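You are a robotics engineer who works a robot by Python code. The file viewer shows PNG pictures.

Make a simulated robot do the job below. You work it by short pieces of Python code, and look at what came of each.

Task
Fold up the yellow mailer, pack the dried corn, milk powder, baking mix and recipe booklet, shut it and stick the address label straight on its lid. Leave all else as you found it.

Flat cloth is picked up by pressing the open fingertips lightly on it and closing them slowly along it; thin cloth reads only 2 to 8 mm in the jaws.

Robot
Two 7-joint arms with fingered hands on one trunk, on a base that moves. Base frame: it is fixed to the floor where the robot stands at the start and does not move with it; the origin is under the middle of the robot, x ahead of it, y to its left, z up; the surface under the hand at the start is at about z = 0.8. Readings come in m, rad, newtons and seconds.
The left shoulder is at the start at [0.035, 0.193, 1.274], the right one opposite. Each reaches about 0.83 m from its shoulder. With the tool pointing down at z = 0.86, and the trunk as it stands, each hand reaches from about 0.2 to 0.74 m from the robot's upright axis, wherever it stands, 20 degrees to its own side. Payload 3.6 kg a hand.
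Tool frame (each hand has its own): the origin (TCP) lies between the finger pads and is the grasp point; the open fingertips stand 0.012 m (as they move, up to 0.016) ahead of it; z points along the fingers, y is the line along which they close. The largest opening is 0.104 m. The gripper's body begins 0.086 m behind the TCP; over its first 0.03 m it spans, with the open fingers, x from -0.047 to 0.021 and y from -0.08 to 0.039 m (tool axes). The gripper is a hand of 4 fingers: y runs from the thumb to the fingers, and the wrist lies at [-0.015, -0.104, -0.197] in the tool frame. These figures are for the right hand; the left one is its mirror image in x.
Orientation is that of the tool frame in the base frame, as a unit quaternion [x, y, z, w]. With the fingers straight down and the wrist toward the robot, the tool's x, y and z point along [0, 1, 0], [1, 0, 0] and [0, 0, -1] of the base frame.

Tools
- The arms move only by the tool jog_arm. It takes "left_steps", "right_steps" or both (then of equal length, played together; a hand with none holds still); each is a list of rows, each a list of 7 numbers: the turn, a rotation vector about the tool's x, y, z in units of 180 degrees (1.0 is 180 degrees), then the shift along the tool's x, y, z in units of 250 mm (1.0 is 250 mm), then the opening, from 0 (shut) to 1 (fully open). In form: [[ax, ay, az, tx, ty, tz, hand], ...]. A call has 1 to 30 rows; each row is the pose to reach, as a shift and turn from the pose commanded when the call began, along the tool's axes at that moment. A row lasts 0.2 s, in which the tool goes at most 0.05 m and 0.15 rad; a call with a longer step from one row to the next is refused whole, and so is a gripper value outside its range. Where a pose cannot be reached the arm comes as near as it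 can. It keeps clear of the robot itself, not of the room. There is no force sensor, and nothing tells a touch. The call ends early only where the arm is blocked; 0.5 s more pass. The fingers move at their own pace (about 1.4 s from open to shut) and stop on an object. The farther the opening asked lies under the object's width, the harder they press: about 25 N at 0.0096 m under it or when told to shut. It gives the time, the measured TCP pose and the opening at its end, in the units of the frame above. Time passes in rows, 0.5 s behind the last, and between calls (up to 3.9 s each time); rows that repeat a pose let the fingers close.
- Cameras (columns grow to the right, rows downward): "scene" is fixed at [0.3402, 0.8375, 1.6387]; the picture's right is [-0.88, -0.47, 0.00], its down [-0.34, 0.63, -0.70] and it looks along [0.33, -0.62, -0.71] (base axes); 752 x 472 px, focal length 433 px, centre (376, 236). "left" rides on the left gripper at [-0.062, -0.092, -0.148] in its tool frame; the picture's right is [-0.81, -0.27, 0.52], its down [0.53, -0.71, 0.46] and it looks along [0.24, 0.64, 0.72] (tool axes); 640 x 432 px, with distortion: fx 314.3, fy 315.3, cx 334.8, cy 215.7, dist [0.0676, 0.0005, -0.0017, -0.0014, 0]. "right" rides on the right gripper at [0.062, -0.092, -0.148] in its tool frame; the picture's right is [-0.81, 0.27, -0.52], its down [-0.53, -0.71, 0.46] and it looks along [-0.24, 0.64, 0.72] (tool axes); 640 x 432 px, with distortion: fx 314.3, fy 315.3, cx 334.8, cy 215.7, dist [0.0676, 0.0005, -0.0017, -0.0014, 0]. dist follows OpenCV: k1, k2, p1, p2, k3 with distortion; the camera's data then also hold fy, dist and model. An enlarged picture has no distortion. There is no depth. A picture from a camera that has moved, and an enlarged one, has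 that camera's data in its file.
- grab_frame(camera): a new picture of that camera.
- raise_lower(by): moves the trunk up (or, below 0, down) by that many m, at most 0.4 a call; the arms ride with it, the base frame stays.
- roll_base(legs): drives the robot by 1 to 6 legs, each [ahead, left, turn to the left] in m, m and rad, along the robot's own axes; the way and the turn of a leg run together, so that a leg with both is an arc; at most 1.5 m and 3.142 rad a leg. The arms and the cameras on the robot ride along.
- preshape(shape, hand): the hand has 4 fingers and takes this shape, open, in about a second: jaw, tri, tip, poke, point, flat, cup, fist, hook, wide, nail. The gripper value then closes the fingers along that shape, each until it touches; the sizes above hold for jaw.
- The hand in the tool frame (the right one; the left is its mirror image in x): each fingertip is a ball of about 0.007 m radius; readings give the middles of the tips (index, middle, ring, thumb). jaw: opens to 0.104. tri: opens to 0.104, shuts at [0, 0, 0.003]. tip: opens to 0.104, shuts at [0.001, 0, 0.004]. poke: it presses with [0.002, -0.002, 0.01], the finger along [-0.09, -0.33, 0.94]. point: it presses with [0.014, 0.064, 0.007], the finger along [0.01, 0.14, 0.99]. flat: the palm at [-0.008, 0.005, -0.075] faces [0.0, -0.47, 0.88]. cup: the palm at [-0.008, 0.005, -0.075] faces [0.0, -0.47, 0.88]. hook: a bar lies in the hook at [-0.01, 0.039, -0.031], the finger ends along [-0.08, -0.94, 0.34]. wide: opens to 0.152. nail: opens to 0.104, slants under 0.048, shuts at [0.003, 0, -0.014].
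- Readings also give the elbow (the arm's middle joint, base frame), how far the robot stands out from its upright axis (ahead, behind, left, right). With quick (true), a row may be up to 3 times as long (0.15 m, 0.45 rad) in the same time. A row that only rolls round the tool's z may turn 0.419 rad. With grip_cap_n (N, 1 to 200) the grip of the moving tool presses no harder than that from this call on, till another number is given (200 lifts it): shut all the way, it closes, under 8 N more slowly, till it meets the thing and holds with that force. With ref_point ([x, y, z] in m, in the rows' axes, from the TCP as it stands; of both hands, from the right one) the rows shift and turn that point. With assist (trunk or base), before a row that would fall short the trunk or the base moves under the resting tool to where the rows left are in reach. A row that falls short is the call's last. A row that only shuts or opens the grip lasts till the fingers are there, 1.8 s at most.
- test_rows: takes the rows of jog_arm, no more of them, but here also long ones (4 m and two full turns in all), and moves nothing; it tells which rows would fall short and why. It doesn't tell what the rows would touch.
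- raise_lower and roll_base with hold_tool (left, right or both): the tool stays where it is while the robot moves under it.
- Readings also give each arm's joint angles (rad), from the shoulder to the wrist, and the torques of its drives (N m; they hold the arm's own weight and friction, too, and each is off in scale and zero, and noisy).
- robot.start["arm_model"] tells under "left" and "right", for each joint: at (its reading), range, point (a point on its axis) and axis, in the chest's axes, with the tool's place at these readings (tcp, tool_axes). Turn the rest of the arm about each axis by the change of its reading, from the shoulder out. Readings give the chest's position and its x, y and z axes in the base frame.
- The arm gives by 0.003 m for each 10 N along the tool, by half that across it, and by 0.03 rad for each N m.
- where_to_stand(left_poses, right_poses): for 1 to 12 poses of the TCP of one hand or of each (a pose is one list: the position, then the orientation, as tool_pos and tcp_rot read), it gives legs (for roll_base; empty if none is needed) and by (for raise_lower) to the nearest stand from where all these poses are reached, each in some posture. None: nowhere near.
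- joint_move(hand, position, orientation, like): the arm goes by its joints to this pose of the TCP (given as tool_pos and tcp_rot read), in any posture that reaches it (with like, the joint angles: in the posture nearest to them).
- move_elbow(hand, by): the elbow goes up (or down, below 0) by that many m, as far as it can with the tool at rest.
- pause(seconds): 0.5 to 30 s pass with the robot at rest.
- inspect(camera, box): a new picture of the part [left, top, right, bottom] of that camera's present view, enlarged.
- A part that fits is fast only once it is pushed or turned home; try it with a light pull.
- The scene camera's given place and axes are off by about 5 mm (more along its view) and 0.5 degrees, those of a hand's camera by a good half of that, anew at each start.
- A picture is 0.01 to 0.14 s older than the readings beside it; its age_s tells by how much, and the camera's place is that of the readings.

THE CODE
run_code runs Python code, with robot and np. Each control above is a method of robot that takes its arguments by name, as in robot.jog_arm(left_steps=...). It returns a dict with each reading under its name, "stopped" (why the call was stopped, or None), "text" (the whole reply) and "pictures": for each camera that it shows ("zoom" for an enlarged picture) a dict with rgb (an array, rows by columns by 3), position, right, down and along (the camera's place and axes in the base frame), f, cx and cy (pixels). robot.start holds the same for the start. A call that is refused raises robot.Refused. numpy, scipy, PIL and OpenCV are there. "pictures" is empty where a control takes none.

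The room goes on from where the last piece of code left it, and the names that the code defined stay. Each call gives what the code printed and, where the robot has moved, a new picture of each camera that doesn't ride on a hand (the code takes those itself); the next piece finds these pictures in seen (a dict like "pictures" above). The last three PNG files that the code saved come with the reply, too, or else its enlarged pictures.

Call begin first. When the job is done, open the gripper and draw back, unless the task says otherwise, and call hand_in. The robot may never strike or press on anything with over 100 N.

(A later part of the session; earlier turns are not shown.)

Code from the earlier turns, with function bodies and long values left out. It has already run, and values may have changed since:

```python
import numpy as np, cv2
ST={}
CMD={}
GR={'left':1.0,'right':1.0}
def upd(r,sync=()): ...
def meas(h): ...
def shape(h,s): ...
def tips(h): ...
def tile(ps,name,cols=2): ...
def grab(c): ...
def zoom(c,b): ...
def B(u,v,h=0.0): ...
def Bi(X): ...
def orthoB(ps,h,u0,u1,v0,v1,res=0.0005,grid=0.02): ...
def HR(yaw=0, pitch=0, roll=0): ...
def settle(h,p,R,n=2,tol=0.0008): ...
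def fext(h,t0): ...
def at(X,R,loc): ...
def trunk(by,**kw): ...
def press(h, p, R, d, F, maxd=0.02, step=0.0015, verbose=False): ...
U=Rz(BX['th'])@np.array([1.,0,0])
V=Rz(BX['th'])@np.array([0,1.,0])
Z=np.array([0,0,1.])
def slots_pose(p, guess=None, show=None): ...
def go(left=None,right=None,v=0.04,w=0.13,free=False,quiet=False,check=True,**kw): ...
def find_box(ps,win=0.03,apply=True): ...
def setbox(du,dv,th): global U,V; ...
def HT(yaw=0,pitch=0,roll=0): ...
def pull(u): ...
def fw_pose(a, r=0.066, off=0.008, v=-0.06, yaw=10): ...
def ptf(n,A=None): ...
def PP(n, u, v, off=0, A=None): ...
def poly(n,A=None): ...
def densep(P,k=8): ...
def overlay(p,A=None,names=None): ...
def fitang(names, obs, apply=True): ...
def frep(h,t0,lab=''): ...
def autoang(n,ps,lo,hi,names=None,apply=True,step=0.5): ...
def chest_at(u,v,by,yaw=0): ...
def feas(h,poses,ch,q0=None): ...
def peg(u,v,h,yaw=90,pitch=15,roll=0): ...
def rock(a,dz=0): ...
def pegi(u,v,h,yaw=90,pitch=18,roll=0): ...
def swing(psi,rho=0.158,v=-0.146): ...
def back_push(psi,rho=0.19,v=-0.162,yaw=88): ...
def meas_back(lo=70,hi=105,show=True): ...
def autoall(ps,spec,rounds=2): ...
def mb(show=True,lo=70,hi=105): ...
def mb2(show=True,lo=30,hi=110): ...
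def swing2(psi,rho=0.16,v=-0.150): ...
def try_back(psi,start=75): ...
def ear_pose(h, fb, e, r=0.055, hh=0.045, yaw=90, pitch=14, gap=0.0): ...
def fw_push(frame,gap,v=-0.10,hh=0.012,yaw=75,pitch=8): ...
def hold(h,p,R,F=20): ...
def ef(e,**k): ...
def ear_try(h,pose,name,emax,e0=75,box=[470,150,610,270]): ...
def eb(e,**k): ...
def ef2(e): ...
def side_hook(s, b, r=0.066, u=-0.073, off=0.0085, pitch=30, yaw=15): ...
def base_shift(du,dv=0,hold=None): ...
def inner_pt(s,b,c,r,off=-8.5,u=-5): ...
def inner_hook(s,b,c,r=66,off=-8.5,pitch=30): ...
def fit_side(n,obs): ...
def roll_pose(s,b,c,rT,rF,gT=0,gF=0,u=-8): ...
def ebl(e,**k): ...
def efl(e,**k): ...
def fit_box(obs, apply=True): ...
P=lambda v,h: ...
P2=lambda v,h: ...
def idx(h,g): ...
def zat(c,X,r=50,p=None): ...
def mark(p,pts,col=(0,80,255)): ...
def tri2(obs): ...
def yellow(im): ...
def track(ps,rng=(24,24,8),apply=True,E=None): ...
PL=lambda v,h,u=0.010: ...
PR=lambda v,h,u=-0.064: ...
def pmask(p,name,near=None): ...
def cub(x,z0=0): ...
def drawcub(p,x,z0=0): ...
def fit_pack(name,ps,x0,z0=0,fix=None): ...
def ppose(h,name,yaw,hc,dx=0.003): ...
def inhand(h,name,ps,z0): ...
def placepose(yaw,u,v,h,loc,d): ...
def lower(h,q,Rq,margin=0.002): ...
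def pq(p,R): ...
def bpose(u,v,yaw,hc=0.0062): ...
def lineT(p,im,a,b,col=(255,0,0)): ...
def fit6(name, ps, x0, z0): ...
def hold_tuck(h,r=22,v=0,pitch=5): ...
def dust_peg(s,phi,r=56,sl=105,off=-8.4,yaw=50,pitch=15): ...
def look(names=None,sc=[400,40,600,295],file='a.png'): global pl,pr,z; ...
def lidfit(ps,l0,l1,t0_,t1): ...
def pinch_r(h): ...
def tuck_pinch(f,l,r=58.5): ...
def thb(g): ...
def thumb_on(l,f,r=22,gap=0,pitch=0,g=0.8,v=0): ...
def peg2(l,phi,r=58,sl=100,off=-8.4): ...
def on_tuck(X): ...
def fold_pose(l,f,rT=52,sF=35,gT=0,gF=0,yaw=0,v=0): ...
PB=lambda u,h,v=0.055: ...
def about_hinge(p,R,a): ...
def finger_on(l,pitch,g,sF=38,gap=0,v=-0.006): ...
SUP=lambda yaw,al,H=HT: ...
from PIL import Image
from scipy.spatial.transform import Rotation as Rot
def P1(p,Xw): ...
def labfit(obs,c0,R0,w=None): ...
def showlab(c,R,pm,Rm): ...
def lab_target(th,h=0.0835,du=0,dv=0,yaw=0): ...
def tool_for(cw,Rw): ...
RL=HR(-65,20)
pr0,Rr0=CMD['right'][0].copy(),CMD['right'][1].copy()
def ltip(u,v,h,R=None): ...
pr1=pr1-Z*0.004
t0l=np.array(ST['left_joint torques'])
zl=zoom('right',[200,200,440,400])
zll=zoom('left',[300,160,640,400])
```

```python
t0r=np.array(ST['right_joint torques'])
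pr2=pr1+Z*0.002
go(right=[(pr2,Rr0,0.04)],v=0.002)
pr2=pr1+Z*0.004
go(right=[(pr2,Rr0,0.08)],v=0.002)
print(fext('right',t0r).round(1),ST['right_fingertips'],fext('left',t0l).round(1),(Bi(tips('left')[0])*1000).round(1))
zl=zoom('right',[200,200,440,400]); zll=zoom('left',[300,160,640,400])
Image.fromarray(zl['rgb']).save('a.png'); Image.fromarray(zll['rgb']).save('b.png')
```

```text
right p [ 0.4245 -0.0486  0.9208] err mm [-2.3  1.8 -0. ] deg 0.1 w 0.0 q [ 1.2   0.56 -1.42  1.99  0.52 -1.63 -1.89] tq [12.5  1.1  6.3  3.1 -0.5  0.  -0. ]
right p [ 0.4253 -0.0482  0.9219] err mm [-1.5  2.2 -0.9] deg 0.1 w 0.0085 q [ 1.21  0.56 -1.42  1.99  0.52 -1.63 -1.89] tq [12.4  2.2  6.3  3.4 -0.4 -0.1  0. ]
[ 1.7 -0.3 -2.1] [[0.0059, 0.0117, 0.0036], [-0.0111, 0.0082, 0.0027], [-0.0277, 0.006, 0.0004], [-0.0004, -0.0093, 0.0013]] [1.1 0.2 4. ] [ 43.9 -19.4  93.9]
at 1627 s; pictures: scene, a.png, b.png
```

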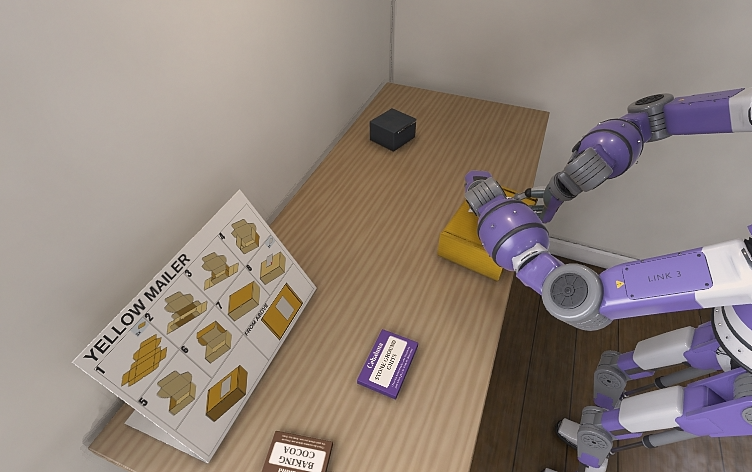

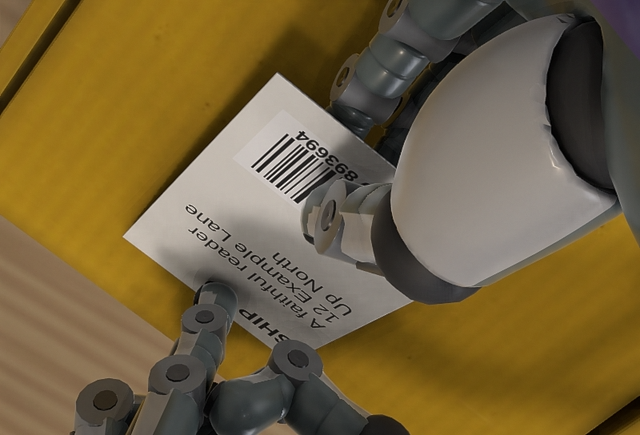

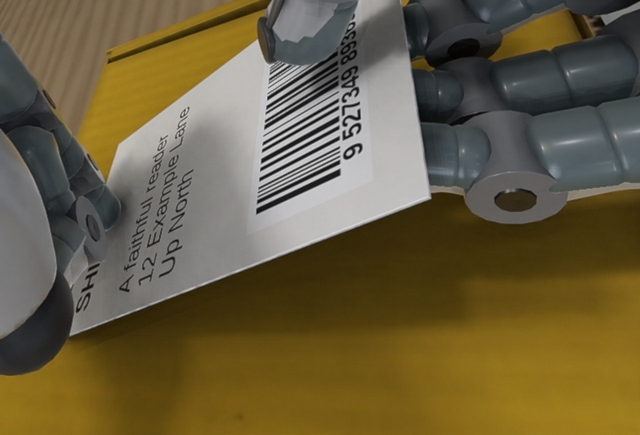

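```python
pr2=pr1+Z*0.007+U*0.0015
go(right=[(pr2,Rr0,0.15)],v=0.002)
tb=[Bi(t) for t in tips('right')]; print([(t*1000).round(1) for t in tb])
pmr,Rmr=meas('right')
loc=np.array(ST['right_fingertips'][1])   # middle tip as pivot
piv0=CMD['right'][0]+Rr0@loc
def rstate(dal,du,dh):
    Rn=Rot.from_rotvec(V*np.radians(dal)).as_matrix()@Rr0
    return piv0+U*du+Z*dh-Rn@loc,Rn
for dal,du,dh,hl in [(5,-0.003,-0.005,0.0848),(10,-0.006,-0.010,0.0841)]:
    p_,R_=rstate(dal,du,dh)
    go(right=[(p_,R_,0.15)],left=[(ltip(0.0445,-0.019,hl),RL,GR['left'])],v=0.002,w=0.03,quiet=True)
    print([(Bi(t)*1000).round(1) for t in tips('right')],fext('right',t0r).round(1),fext('left',t0l).round(1),(Bi(tips('left')[0])*1000).round(1))
zl=zoom('right',[200,200,440,400]); zll=zoom('left',[300,160,640,400])
Image.fromarray(zl['rgb']).save('a.png'); Image.fromarray(zll['rgb']).save('b.png')
```

```text
right p [ 0.4264 -0.0481  0.9255] err mm [-1.9  2.4 -0.3] deg 0.1 w 0.0148 q [ 1.21  0.56 -1.42  2.    0.52 -1.64 -1.89] tq [12.4  1.   6.   3.  -0.5 -0.   0. ]
[array([-43.9, -33.8, 111.2]), array([-43.9, -16.5, 109.6]), array([-48.6,  -0.1, 108.4]), array([-31.8, -21.7, 137. ])]
[array([-45.4, -34.8, 107.1]), array([-46. , -17.1, 104.8]), array([-50.8,  -0.7, 103.9]), array([-31.7, -22.3, 131.1])] [ 0.8 -0.3 -0.6] [0.6 0.7 4. ] [ 44.1 -17.8  93. ]
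[array([-47.6, -34.1,  99.5]), array([-49. , -16.7,  98.5]), array([-54. ,  -0.3,  98.1]), array([-32.4, -21.8, 123.4])] [ 0.5 -0.2  0.1] [0.2 0.8 3.8] [ 43.5 -17.8  92.9]
at 1630 s; pictures: scene, a.png, b.png
```

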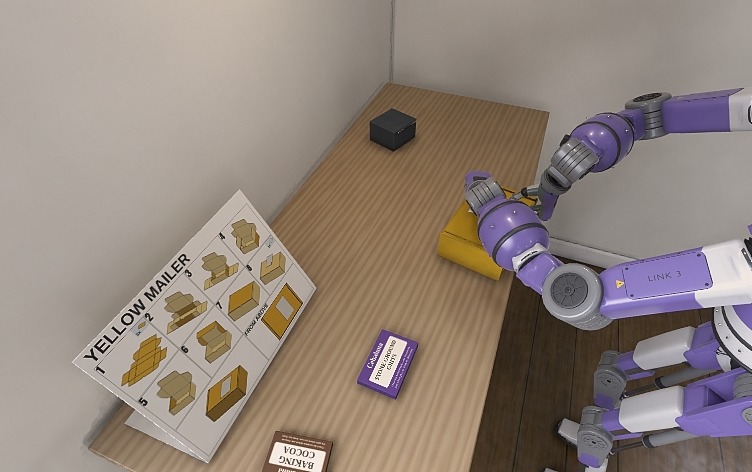

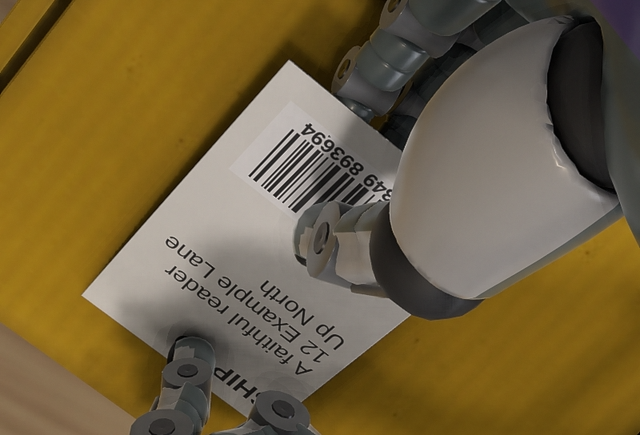

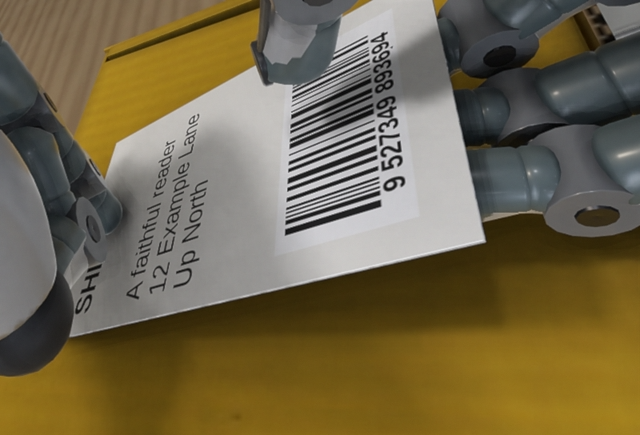

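```python
for dal,du,dh,hl in [(13,-0.011,-0.013,0.0836),(14,-0.018,-0.014,0.0832),(14,-0.024,-0.014,0.0826),(14,-0.032,-0.012,0.0815)]:
    p_,R_=rstate(dal,du,dh)
    go(right=[(p_,R_,0.15)],left=[(ltip(0.0445,-0.019,hl),RL,GR['left'])],v=0.002,w=0.03,quiet=True)
    print([(Bi(t)*1000).round(1) for t in tips('right')][:3],fext('right',t0r).round(1),fext('left',t0l).round(1),(Bi(tips('left')[0])*1000).round(1))
zl=zoom('right',[160,190,460,430]); zll=zoom('left',[300,160,640,400])
Image.fromarray(zl['rgb']).save('a.png'); Image.fromarray(zll['rgb']).save('b.png')
```

```text
[array([-52.6, -33.9,  99.4]), array([-54. , -16.9,  97.4]), array([-59. ,  -0.5,  97.2])] [ 1.2 -0.9 -1.1] [0.5 0.6 4.2] [ 40.9 -17.8  91.7]
[array([-58.6, -33.5,  96.9]), array([-60. , -16.5,  94.9]), array([-64.9,  -0.1,  94.8])] [ 1.4 -0.8 -0.8] [-0.4  1.8  2.5] [ 45.2 -22.3  91.1]
[array([-65.1, -35.4,  97.3]), array([-66.6, -18.4,  95.3]), array([-71.5,  -2. ,  95.2])] [ 1.7 -0.6 -1.6] [0.2 1.3 3.5] [ 44.6 -23.3  90.2]
[array([-74.8, -34. , 100.2]), array([-76.3, -17. ,  98.2]), array([-81.2,  -0.6,  98.1])] [ 1.1 -0.5  0.6] [-0.9  1.   4.3] [ 45.1 -22.4  89.4]
at 1635 s; pictures: scene, a.png, b.png
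```

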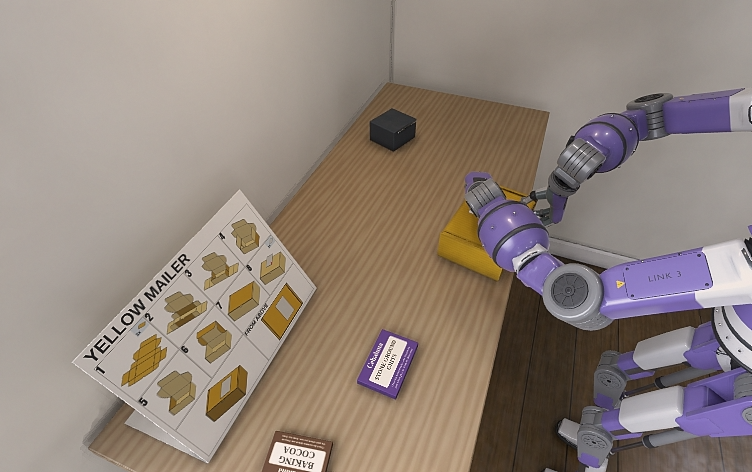

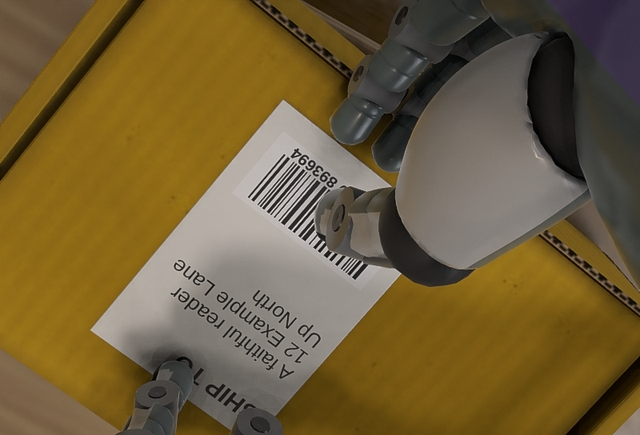

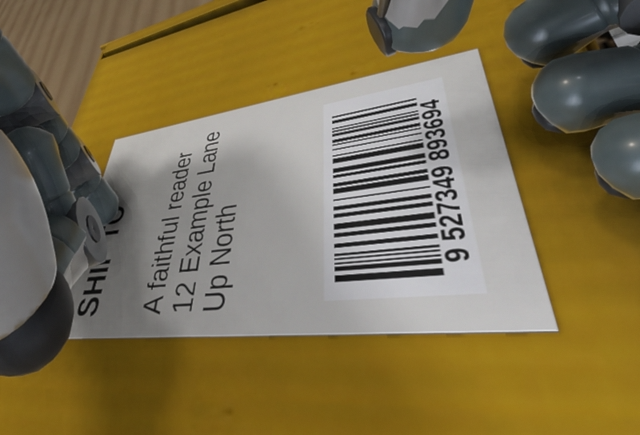

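```python
p_,R_=rstate(14,-0.04,0.045)
go(right=[(p_,R_,0.15)],v=0.015)
zb=zoom('right',[170,130,520,400])
o=orthoB([zb],0.082,-0.095,0.095,-0.13,0.13,res=0.00025,grid=0.02); Image.fromarray(o).save('a.png')
z2=zoom('left',[320,290,640,400]); 
a=z2['rgb'].astype(float); Image.fromarray(np.clip((a-a.mean((0,1)))*2.5+140,0,255).astype(np.uint8)).save('b.png')
```

```text
right p [ 0.3899 -0.0464  0.9683] err mm [-2.2  2.  -1.2] deg 0.3 w 0.015 q [ 1.34  0.56 -1.34  2.06  0.92 -1.81 -1.89] tq [12.3  1.9  5.9  2.3 -0.2 -0.  -0. ]
at 1636 s; pictures: scene, a.png, b.png
```

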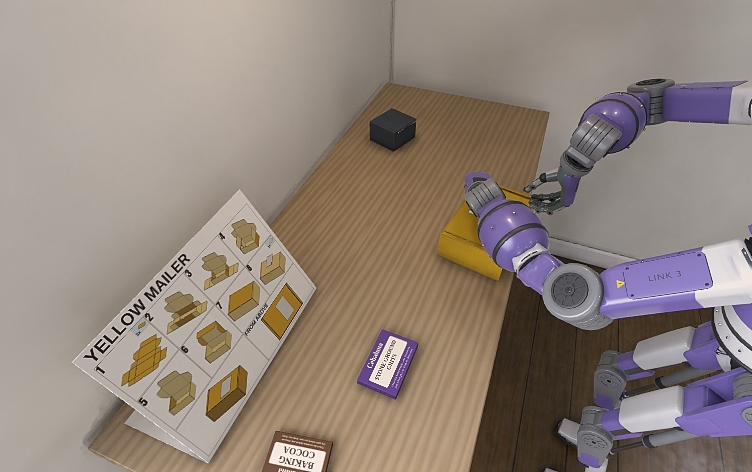

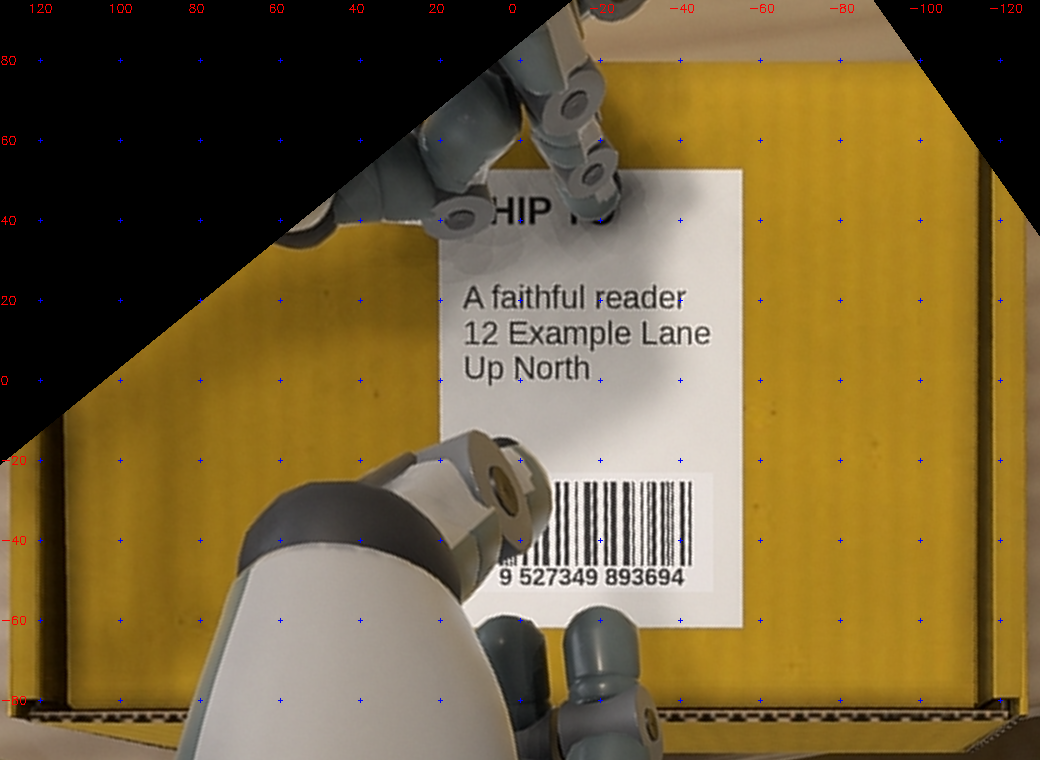

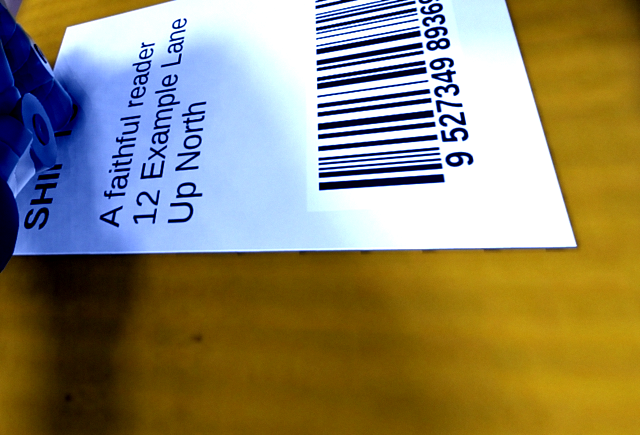

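```python
def labview():
    z=zoom('right',[150,120,540,420]); return orthoB([z],0.082,-0.095,0.095,-0.135,0.135,res=0.00025,grid=0)
def edges(o):
    g=o.astype(float); w=g[...,2]-0*g[...,0]
    def ed(prof,lo,hi):
        d=np.abs(np.gradient(cv2.GaussianBlur(prof[:,None],(1,0),1.2,sigmaY=1.2)[:,0] if False else np.convolve(prof,[.25,.5,.25],'same')))
        i=lo+np.argmax(d[lo:hi]); ww=d[i-3:i+4]**2; return (ww*np.arange(i-3,i+4)).sum()/ww.sum()
    ru=lambda u:int((0.095-u)/0.00025); cv=lambda v:int((0.135-v)/0.00025)
    uu=lambda r:round(95-r*0.25,2); vv=lambda c_:round(135-c_*0.25,2)
    out={}
    col=w[:,cv(-0.049):cv(-0.053)].mean(1)
    out['lab_far']=uu(ed(col,ru(0.066),ru(0.045))); out['lab_near']=uu(ed(col,ru(-0.052),ru(-0.07)))
    out['lab_R1']=vv(ed(w[ru(0.04):ru(0.03)].mean(0),cv(-0.05),cv(-0.065))); out['lab_R2']=vv(ed(w[ru(-0.052):ru(-0.056)].mean(0),cv(-0.05),cv(-0.065)))
    out['box_back']=uu(ed(w[:,cv(-0.05):cv(-0.07)].mean(1),ru(0.09),ru(0.072)))
    r_=g[...,0]
    out['lid_R1']=vv(ed(r_[ru(0.04):ru(0.03)].mean(0),cv(-0.108),cv(-0.116))); out['lid_R2']=vv(ed(r_[ru(-0.052):ru(-0.056)].mean(0),cv(-0.108),cv(-0.116)))
    return out
o0=labview(); print(edges(o0))
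for u_ in (0.046,0.0475,0.0485):
    go(left=[(ltip(u_,-0.019,0.0815),RL,GR['left'])],v=0.0015,quiet=True)
    print(fext('left',t0l).round(1),(Bi(tips('left')[0])*1000).round(1))
o1=labview(); print(edges(o1))
Image.fromarray(np.vstack([o0[::2,::2],o1[::2,::2]])).save('a.png')
```

```text
{'lab_far': np.float64(52.77), 'lab_near': np.float64(-61.77), 'lab_R1': np.float64(-55.55), 'lab_R2': np.float64(-55.61), 'box_back': np.float64(79.71), 'lid_R1': np.float64(-114.34), 'lid_R2': np.float64(-114.02)}
[-0.7  0.1  4.8] [ 44.8 -18.5  89.6]
[-0.5 -0.4  2.7] [ 46.4 -17.8  89. ]
[-0.6  0.1  3.5] [ 46.9 -17.2  89.3]
{'lab_far': np.float64(52.71), 'lab_near': np.float64(-61.82), 'lab_R1': np.float64(-55.58), 'lab_R2': np.float64(-55.6), 'box_back': np.float64(79.68), 'lid_R1': np.float64(-114.35), 'lid_R2': np.float64(-114.05)}
at 1638 s; pictures: scene, a.png
```

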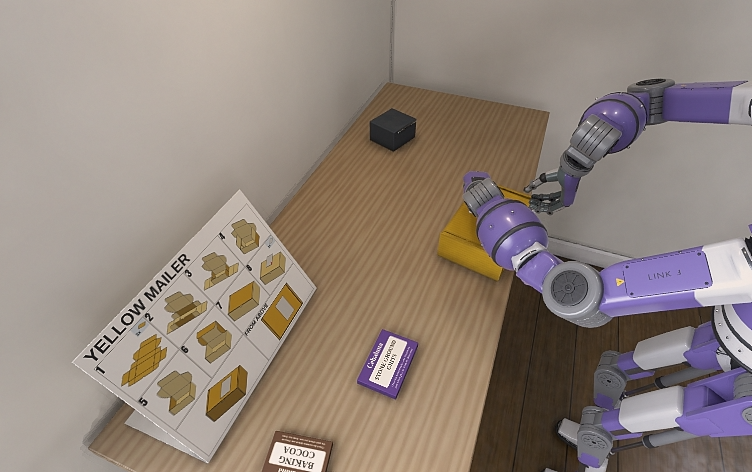

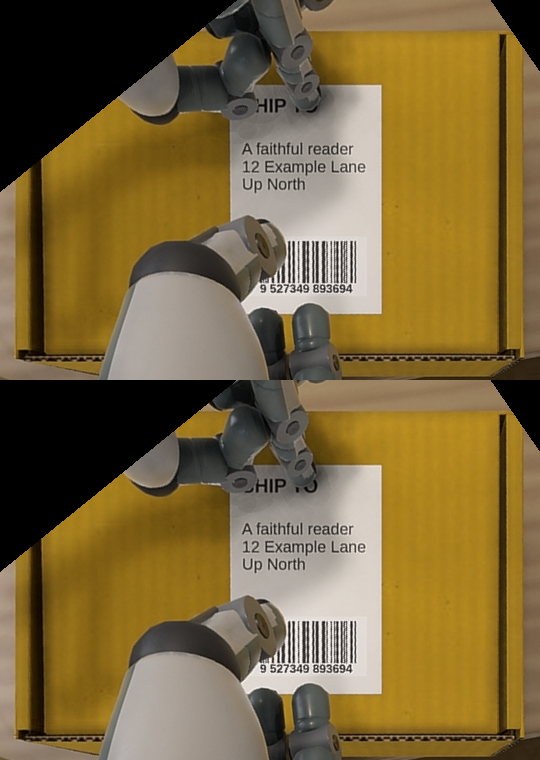

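```python
pr3,Rr3=CMD['right'][0]-U*0.035-V*0.07+Z*0.02,CMD['right'][1].copy()
go(right=[(pr3,Rr3,0.3)],v=0.02)
go(left=[(ltip(0.047,-0.019,0.092),RL,GR['left'])],v=0.005,quiet=True)
def dab(u,v,F,hold=1.0):
    go(left=[(ltip(u,v,0.092),RL,GR['left']),(ltip(u,v,0.0865),RL,GR['left'])],v=0.015,quiet=True)
    t0=np.array(ST['left_joint torques']); log=[]
    for h_ in np.arange(0.0825,0.0705,-0.0015):
        go(left=[(ltip(u,v,h_),RL,GR['left'])],v=0.003,quiet=True)
        f=fext('left',t0); log.append(round(f[2],1))
        if f[2]>=F: break
    upd(robot.pause(seconds=hold))
    print((u,v),'h',round(h_,4),log,'held',fext('left',t0).round(1),(Bi(tips('left')[0])*1000).round(1))
    return h_
def up(u,v): go(left=[(ltip(u,v,0.092),RL,GR['left'])],v=0.006,quiet=True)
dab(-0.003,-0.018,8.5,1.5)
pr_=grab('right'); zll=grab('left')
up(-0.003,-0.018)
Image.fromarray(pr_['rgb']).save('a.png'); Image.fromarray(zll['rgb']).save('b.png')
```

```text
right p [ 0.3531 -0.1143  0.9885] err mm [ 0.   1.9 -1. ] deg 0.4 w 0.0301 q [ 1.32  0.82 -1.29  2.29  0.98 -1.79 -1.92] tq [10.9  2.8  5.6  1.5 -0.2 -0.1  0.1]
(-0.003, -0.018) h 0.075 [np.float64(0.3), np.float64(2.3), np.float64(4.4), np.float64(6.5), np.float64(8.4), np.float64(10.8)] held [-2.2  4.2 13. ] [ -5.5 -16.6  89.6]
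at 1648 s; pictures: scene, a.png, b.png
```

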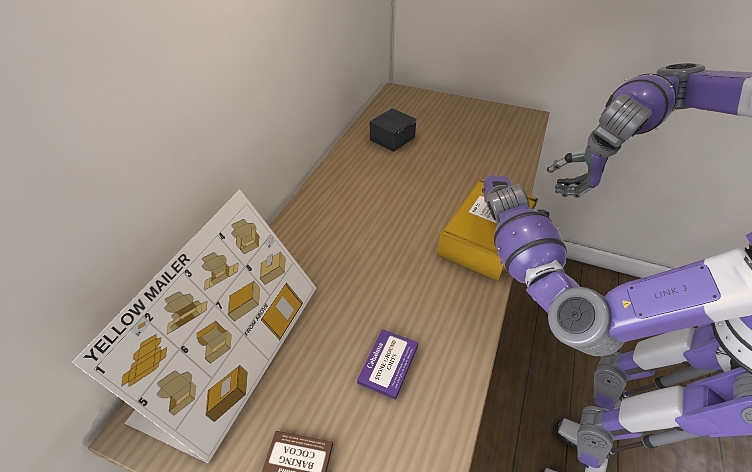

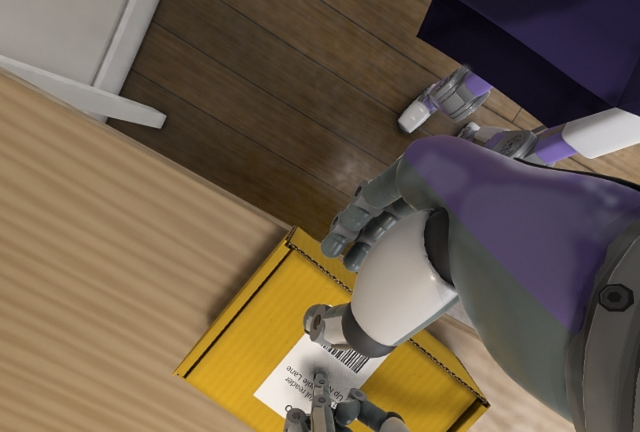

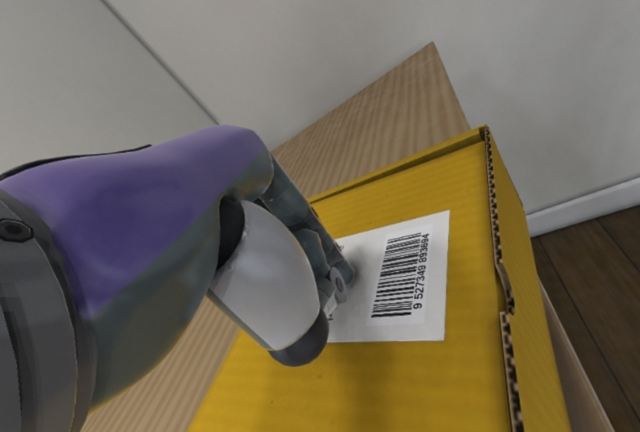

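```python
pts_=[(-0.050,-0.018),(-0.050,0.008),(-0.004,0.008),(0.041,0.008),(0.041,-0.018),(0.041,-0.044),(-0.004,-0.044),(-0.050,-0.044)]
for u_,v_ in pts_:
    dab(u_,v_,5.5,0.7); up(u_,v_)
go(left=[(ltip(0.0,0.05,0.16),RL,GR['left'])],v=0.02)
zb=zoom('right',[150,200,520,432]); zll=grab('left')
Image.fromarray(zb['rgb']).save('a.png'); Image.fromarray(zll['rgb']).save('b.png')
```

```text
(-0.05, -0.018) h 0.0765 [np.float64(1.5), np.float64(1.6), np.float64(4.6), np.float64(2.9), np.float64(7.2)] held [-0.8  2.7  6.9] [-49.1 -17.1  86.5]
(-0.05, 0.008) h 0.0765 [np.float64(1.0), np.float64(0.8), np.float64(0.6), np.float64(3.8), np.float64(7.3)] held [-1.6  3.2  8.1] [-51.   10.   86.3]
(-0.004, 0.008) h 0.078 [np.float64(1.1), np.float64(1.1), np.float64(4.8), np.float64(5.9)] held [-1.6  2.4  6.5] [-5.4  7.9 88. ]
(0.041, 0.008) h 0.0795 [np.float64(0.9), np.float64(3.5), np.float64(6.9)] held [-1.1  2.2  5.7] [39.1  9.  88.7]
(0.041, -0.018) h 0.078 [np.float64(1.4), np.float64(3.9), np.float64(4.9), np.float64(8.1)] held [-0.7  2.9  6.9] [ 40.9 -17.1  88. ]
(0.041, -0.044) h 0.078 [np.float64(0.8), np.float64(2.2), np.float64(5.3), np.float64(7.0)] held [-1.9  4.2  8.6] [ 41.2 -43.7  89.5]
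(-0.004, -0.044) h 0.0765 [np.float64(-0.7), np.float64(0.1), np.float64(2.9), np.float64(4.3), np.float64(5.6)] held [0.4 1.1 5.3] [ -3.8 -43.   87.8]
(-0.05, -0.044) h 0.078 [np.float64(2.2), np.float64(1.9), np.float64(3.7), np.float64(6.0)] held [-0.6  2.3  5.3] [-49.1 -42.7  86.7]
left p [0.4722 0.0274 0.9702] err mm [-0.5  1.1  0.5] deg 0.1 w 0.0 q [ 1.05  0.57 -0.92  1.68  1.26 -0.8  -0.39] tq [12.4  0.9  8.1  3.8  0.4  0.6  0.1]
at 1692 s; pictures: scene, a.png, b.png
```

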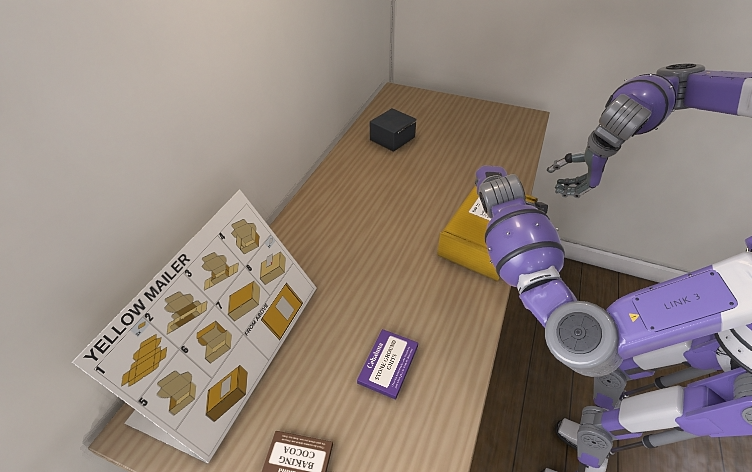

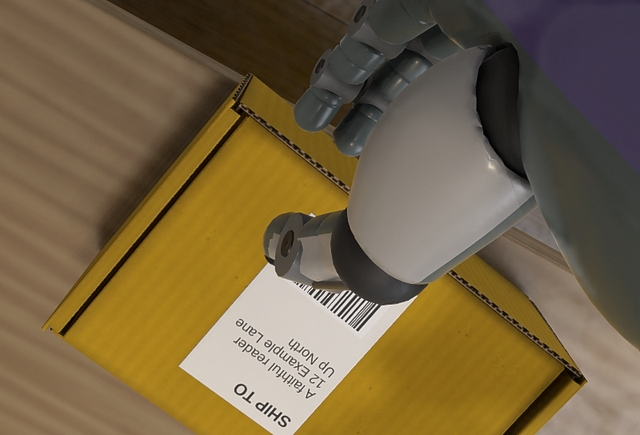

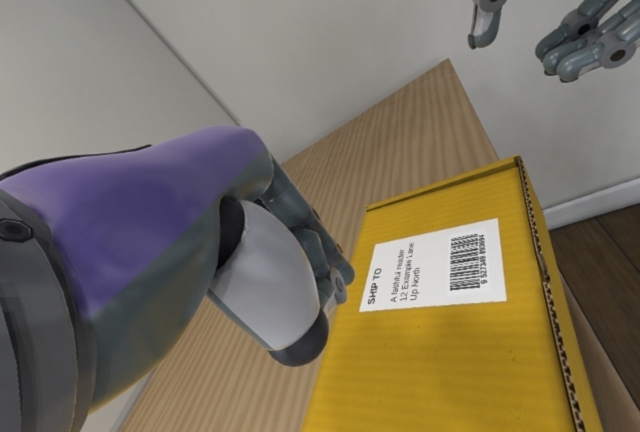

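```python
def labview():
    z=zoom('right',[160,200,510,432]); return orthoB([z],0.082,-0.095,0.095,-0.135,0.135,res=0.00025,grid=0)
def edges2(o,du=0):
    g=o.astype(float)
    def ed(prof,lo,hi):
        d=np.abs(np.gradient(np.convolve(prof,[.25,.5,.25],'same'))); lo=max(lo,4)
        i=lo+np.argmax(d[lo:hi]); ww=d[i-3:i+4]**2; return (ww*np.arange(i-3,i+4)).sum()/ww.sum()
    ru=lambda u:int((0.095-u)/0.00025); cv=lambda v:int((0.135-v)/0.00025)
    w=g[...,2]; col=w[:,cv(-0.046):cv(-0.051)].mean(1)
    a=95-0.25*ed(col,ru(0.068+du),ru(0.045+du)); b=95-0.25*ed(col,ru(0.094),ru(0.072+du))
    return round(a,2),round(b,2),round(b-a,2)
o0=labview(); print(edges2(o0))
go(left=[(ltip(-0.012,-0.010,0.105),RL,GR['left'])],v=0.02,quiet=True)
hh=dab(-0.012,-0.010,5.0,0.5)
t0_=np.array(ST['left_joint torques'])
for u_ in (-0.009,-0.006,-0.003):
    go(left=[(ltip(u_,-0.010,hh),RL,GR['left'])],v=0.0015,quiet=True)
    o1=labview(); print(fext('left',t0_).round(1),(Bi(tips('left')[0])*1000).round(1),edges2(o1))
Image.fromarray(np.vstack([o0[::2,::2],o1[::2,::2]])).save('a.png')
```

```text
(np.float64(52.98), np.float64(79.62), np.float64(26.65))
(-0.012, -0.01) h 0.078 [np.float64(1.3), np.float64(1.1), np.float64(3.0), np.float64(7.4)] held [0.  3.6 7.7] [-13.2  -8.9  87.2]
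[-1.4 -1.6 -1.1] [ -8.  -11.8  90.3] (np.float64(52.96), np.float64(79.81), np.float64(26.84))
[-1.1 -4.5 -2.4] [ -7.4 -12.   87.2] (np.float64(52.9), np.float64(79.78), np.float64(26.88))
[ 0.1 -4.2 -2.6] [-8.5 -3.7 89. ] (np.float64(53.11), np.float64(79.93), np.float64(26.82))
at 1700 s; pictures: scene, a.png
```

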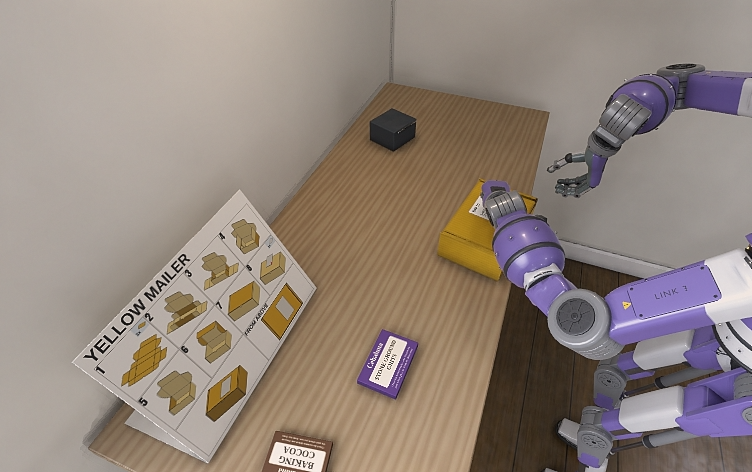

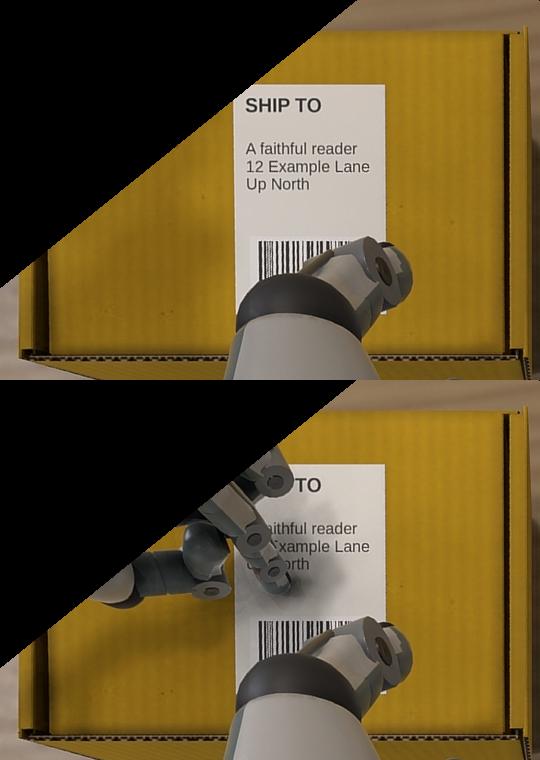

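```python
for u_ in (0.0,0.003,0.006,0.009,0.012):
    go(left=[(ltip(u_,-0.010,hh),RL,GR['left'])],v=0.0015,quiet=True)
    o1=labview(); e_=edges2(o1); print(fext('left',t0_).round(1),(Bi(tips('left')[0])*1000).round(1),e_)
    if abs(e_[2]-26.75)>1.5: break
Image.fromarray(np.vstack([o0[::2,::2],o1[::2,::2]])).save('a.png')
```

```text
[-1.  -5.3 -2.1] [-9.3 -1.7 89.5] (np.float64(53.53), np.float64(80.3), np.float64(26.77))
[-2.6 -2.2 -1.1] [-4.8 -1.3 89.5] (np.float64(53.6), np.float64(80.47), np.float64(26.87))
[-3.2 -2.  -0.3] [-1.4 -0.7 90.1] (np.float64(53.45), np.float64(80.26), np.float64(26.82))
[-3.3 -1.   0.2] [ 2.7 -4.  90.1] (np.float64(53.56), np.float64(80.46), np.float64(26.89))
[-3.3 -1.1 -0. ] [ 5.2 -4.9 90.2] (np.float64(53.57), np.float64(80.46), np.float64(26.89))
at 1704 s; pictures: scene, a.png
```

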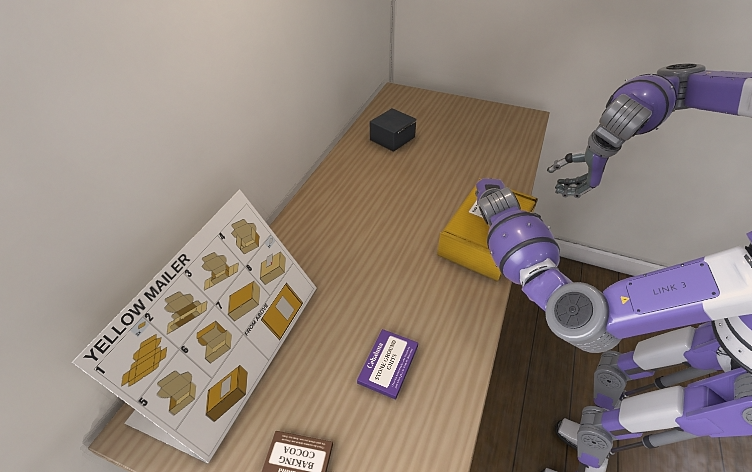

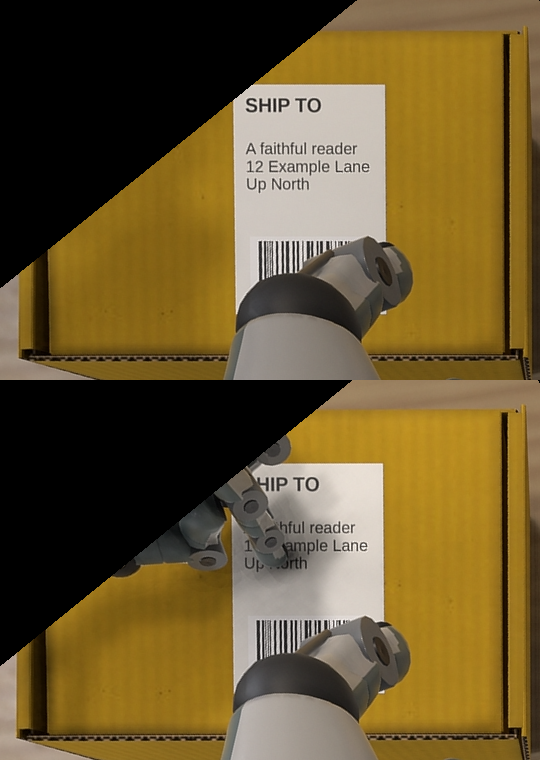

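```python
go(left=[(ltip(0.009,-0.010,0.09),RL,GR['left'])],v=0.004,quiet=True)
go(left=[(ltip(0.0,0.0,0.125),RL,GR['left'])],v=0.02,quiet=True)
pr4=B(-0.03,-0.21,0.19); Rr4=SUP(20,40,H=HR)
go(right=[(pr4,Rr4,0.6)],v=0.03)
go(left=[(ltip(-0.108,-0.025,0.115),RL,GR['left'])],v=0.025)
go(left=[(ltip(-0.106,-0.025,0.052),RL,GR['left'])],v=0.015)
print([(Bi(t)*1000).round(1) for t in tips('left')])
pr_=grab('right'); zll=grab('left')
Image.fromarray(pr_['rgb']).save('a.png'); Image.fromarray(zll['rgb']).save('b.png')
```

```text
right p [ 0.4263 -0.2342  0.9896] err mm [ 0.1 -0.8 -0.4] deg 0.4 w 0.0643 q [ 1.31  1.16 -1.16  1.95  1.25 -1.35 -2.75] tq [10.9  5.5  6.6  1.   0.   0.2  0.1]
left p [ 0.3588 -0.0418  0.9249] err mm [-1.8  0.5  0.2] deg 0.1 w 0.0 q [ 0.81  0.48 -1.    1.95  0.73 -0.8  -0.01] tq [9.6 0.2 6.5 4.4 0.3 0.6 0. ]
left p [ 0.3629 -0.0419  0.86  ] err mm [ 0.3  0.5 -1.7] deg 0.1 w 0.0 q [ 0.76  0.46 -1.06  1.78  0.75 -0.63 -0.13] tq [ 8.5 -0.8  6.2  5.1  0.3  0.7  0.1]
[array([-106. ,  -25.7,   57.7]), array([-105.3,   -0.1,  103.4]), array([-92.5,  11.1, 108.9]), array([-116.2,   -9.9,   97.6])]
at 1710 s; pictures: scene, a.png, b.png
```

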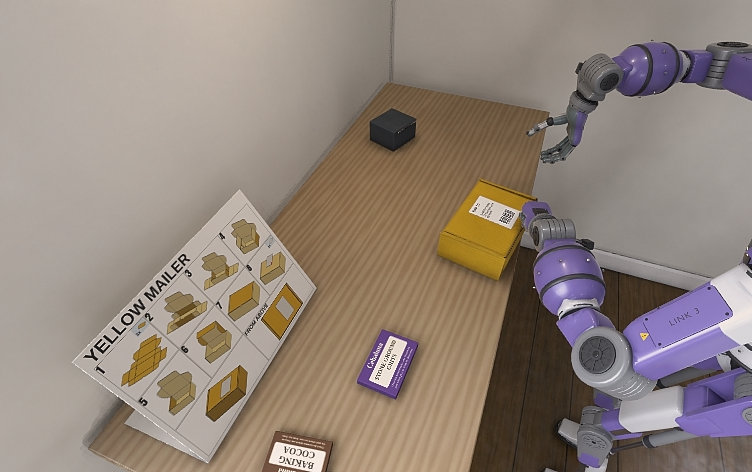

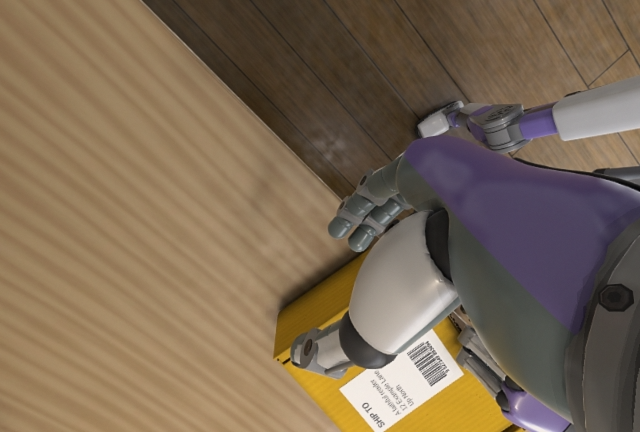

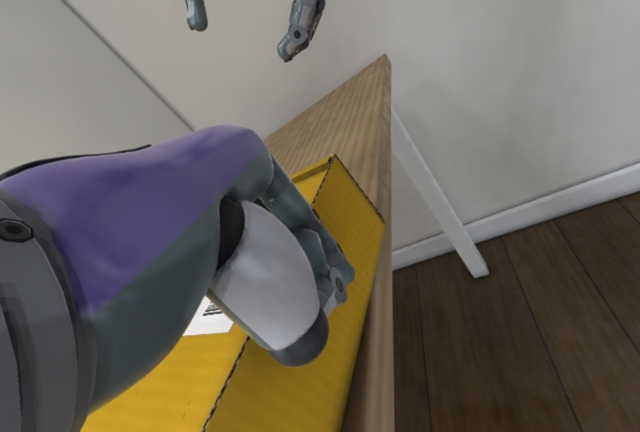

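```python
go(left=[(ltip(-0.104,-0.025,0.062),RL,GR['left'])],v=0.006,quiet=True)
t0_=np.array(ST['left_joint torques'])
for u_ in (-0.094,-0.085,-0.075,-0.065,-0.055):
    go(left=[(ltip(u_,-0.025,0.062),RL,GR['left'])],v=0.004,quiet=True)
    f=fext('left',t0_); print(f.round(1),(Bi(tips('left')[0])*1000).round(1))
    if np.linalg.norm(f)>7: break
go(left=[(ltip(-0.08,-0.025,0.064),RL,GR['left'])],v=0.008,quiet=True)
go(left=[(ltip(-0.08,-0.025,0.13),RL,GR['left'])],v=0.02,quiet=True)
go(left=[(ltip(0.07,0.07,0.19),RL,GR['left'])],v=0.03)
zll=grab('left'); pr_=grab('right')
Image.fromarray(pr_['rgb']).save('a.png'); Image.fromarray(zll['rgb']).save('b.png')
```

```text
[-0.7  1.9  1.2] [-94.7 -26.5  68.5]
[-1.4  1.5  0.8] [-86.7 -23.4  69. ]
[-2.7  1.8  1.3] [-74.2 -23.4  68.4]
[-1.9 -0.2 -0.2] [-65.1 -23.6  69.7]
[-2.3 -0.1  0.5] [-58.8 -21.5  70.1]
left p [0.5456 0.0416 0.9998] err mm [ 1.8 -0.6  0.1] deg 0.2 w 0.0 q [ 1.21  0.48 -0.88  1.37  1.46 -0.89 -0.63] tq [14.7  1.1  8.2  4.1  0.5  0.5  0.1]
at 1720 s; pictures: scene, a.png, b.png
```

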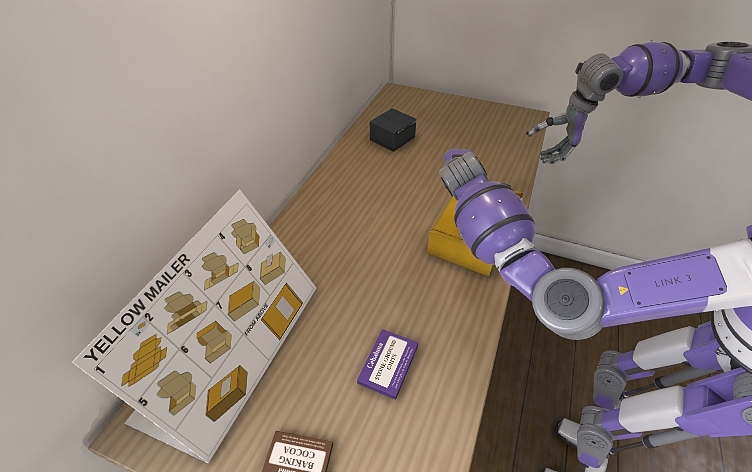

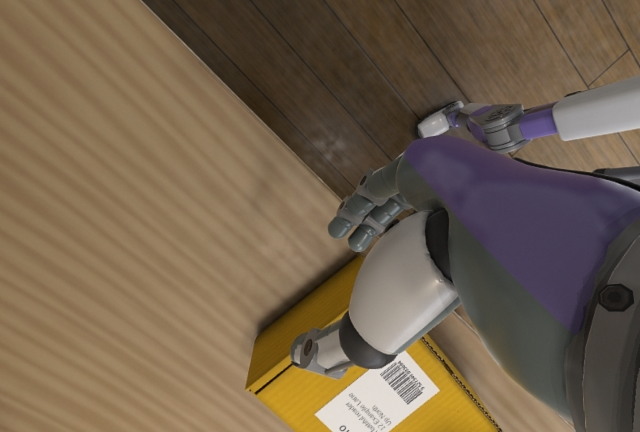

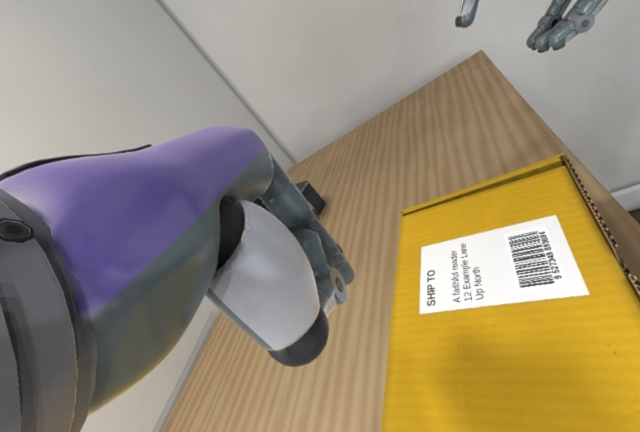

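```python
go(left=[(B(-0.14,0.27,0.26),HR(-35,10),GR['left'])],v=0.04)
shape('left','jaw')
go(right=[(B(-0.065,0.02,0.20),SUP(0,38,H=HR),0.6)],v=0.03)
zb=zoom('right',[110,120,580,432])
o=orthoB([zb],0.082,-0.08,0.14,-0.15,0.15,res=0.0003,grid=0.02); Image.fromarray(o).save('a.png')
zs=zoom('scene',[410,165,560,290]); zsh=zoom('scene',[190,215,330,430])
tile([zs['rgb'],zsh['rgb']],'b.png',cols=2)
ps=grab('scene'); p0=robot.start['pictures']['scene']['rgb']
Image.fromarray(np.vstack([p0,ps['rgb']])).save('c.png')
```

```text
left p [0.3468 0.2529 1.0613] err mm [2.6 0.7 1.3] deg 0.3 w 0.0 q [ 0.77  1.57 -0.65  2.49  1.08 -0.72  0.52] tq [5.  8.2 7.7 1.  0.1 0.5 0. ]
left jaw 0.0933 [[-0.0061, 0.055, 0.0032], [0.0106, 0.0522, 0.0036], [0.0266, 0.0512, 0.0014], [-0.0005, -0.0562, 0.0021]]
right p [ 0.4039 -0.0018  0.9971] err mm [-0.7 -0.1 -2.9] deg 0.4 w 0.0643 q [ 1.38  0.47 -1.29  2.05  0.94 -1.76 -1.74] tq [12.2  1.   6.   2.3 -0.2  0.2 -0. ]
at 1725 s; pictures: scene, a.png, b.png, c.png
```

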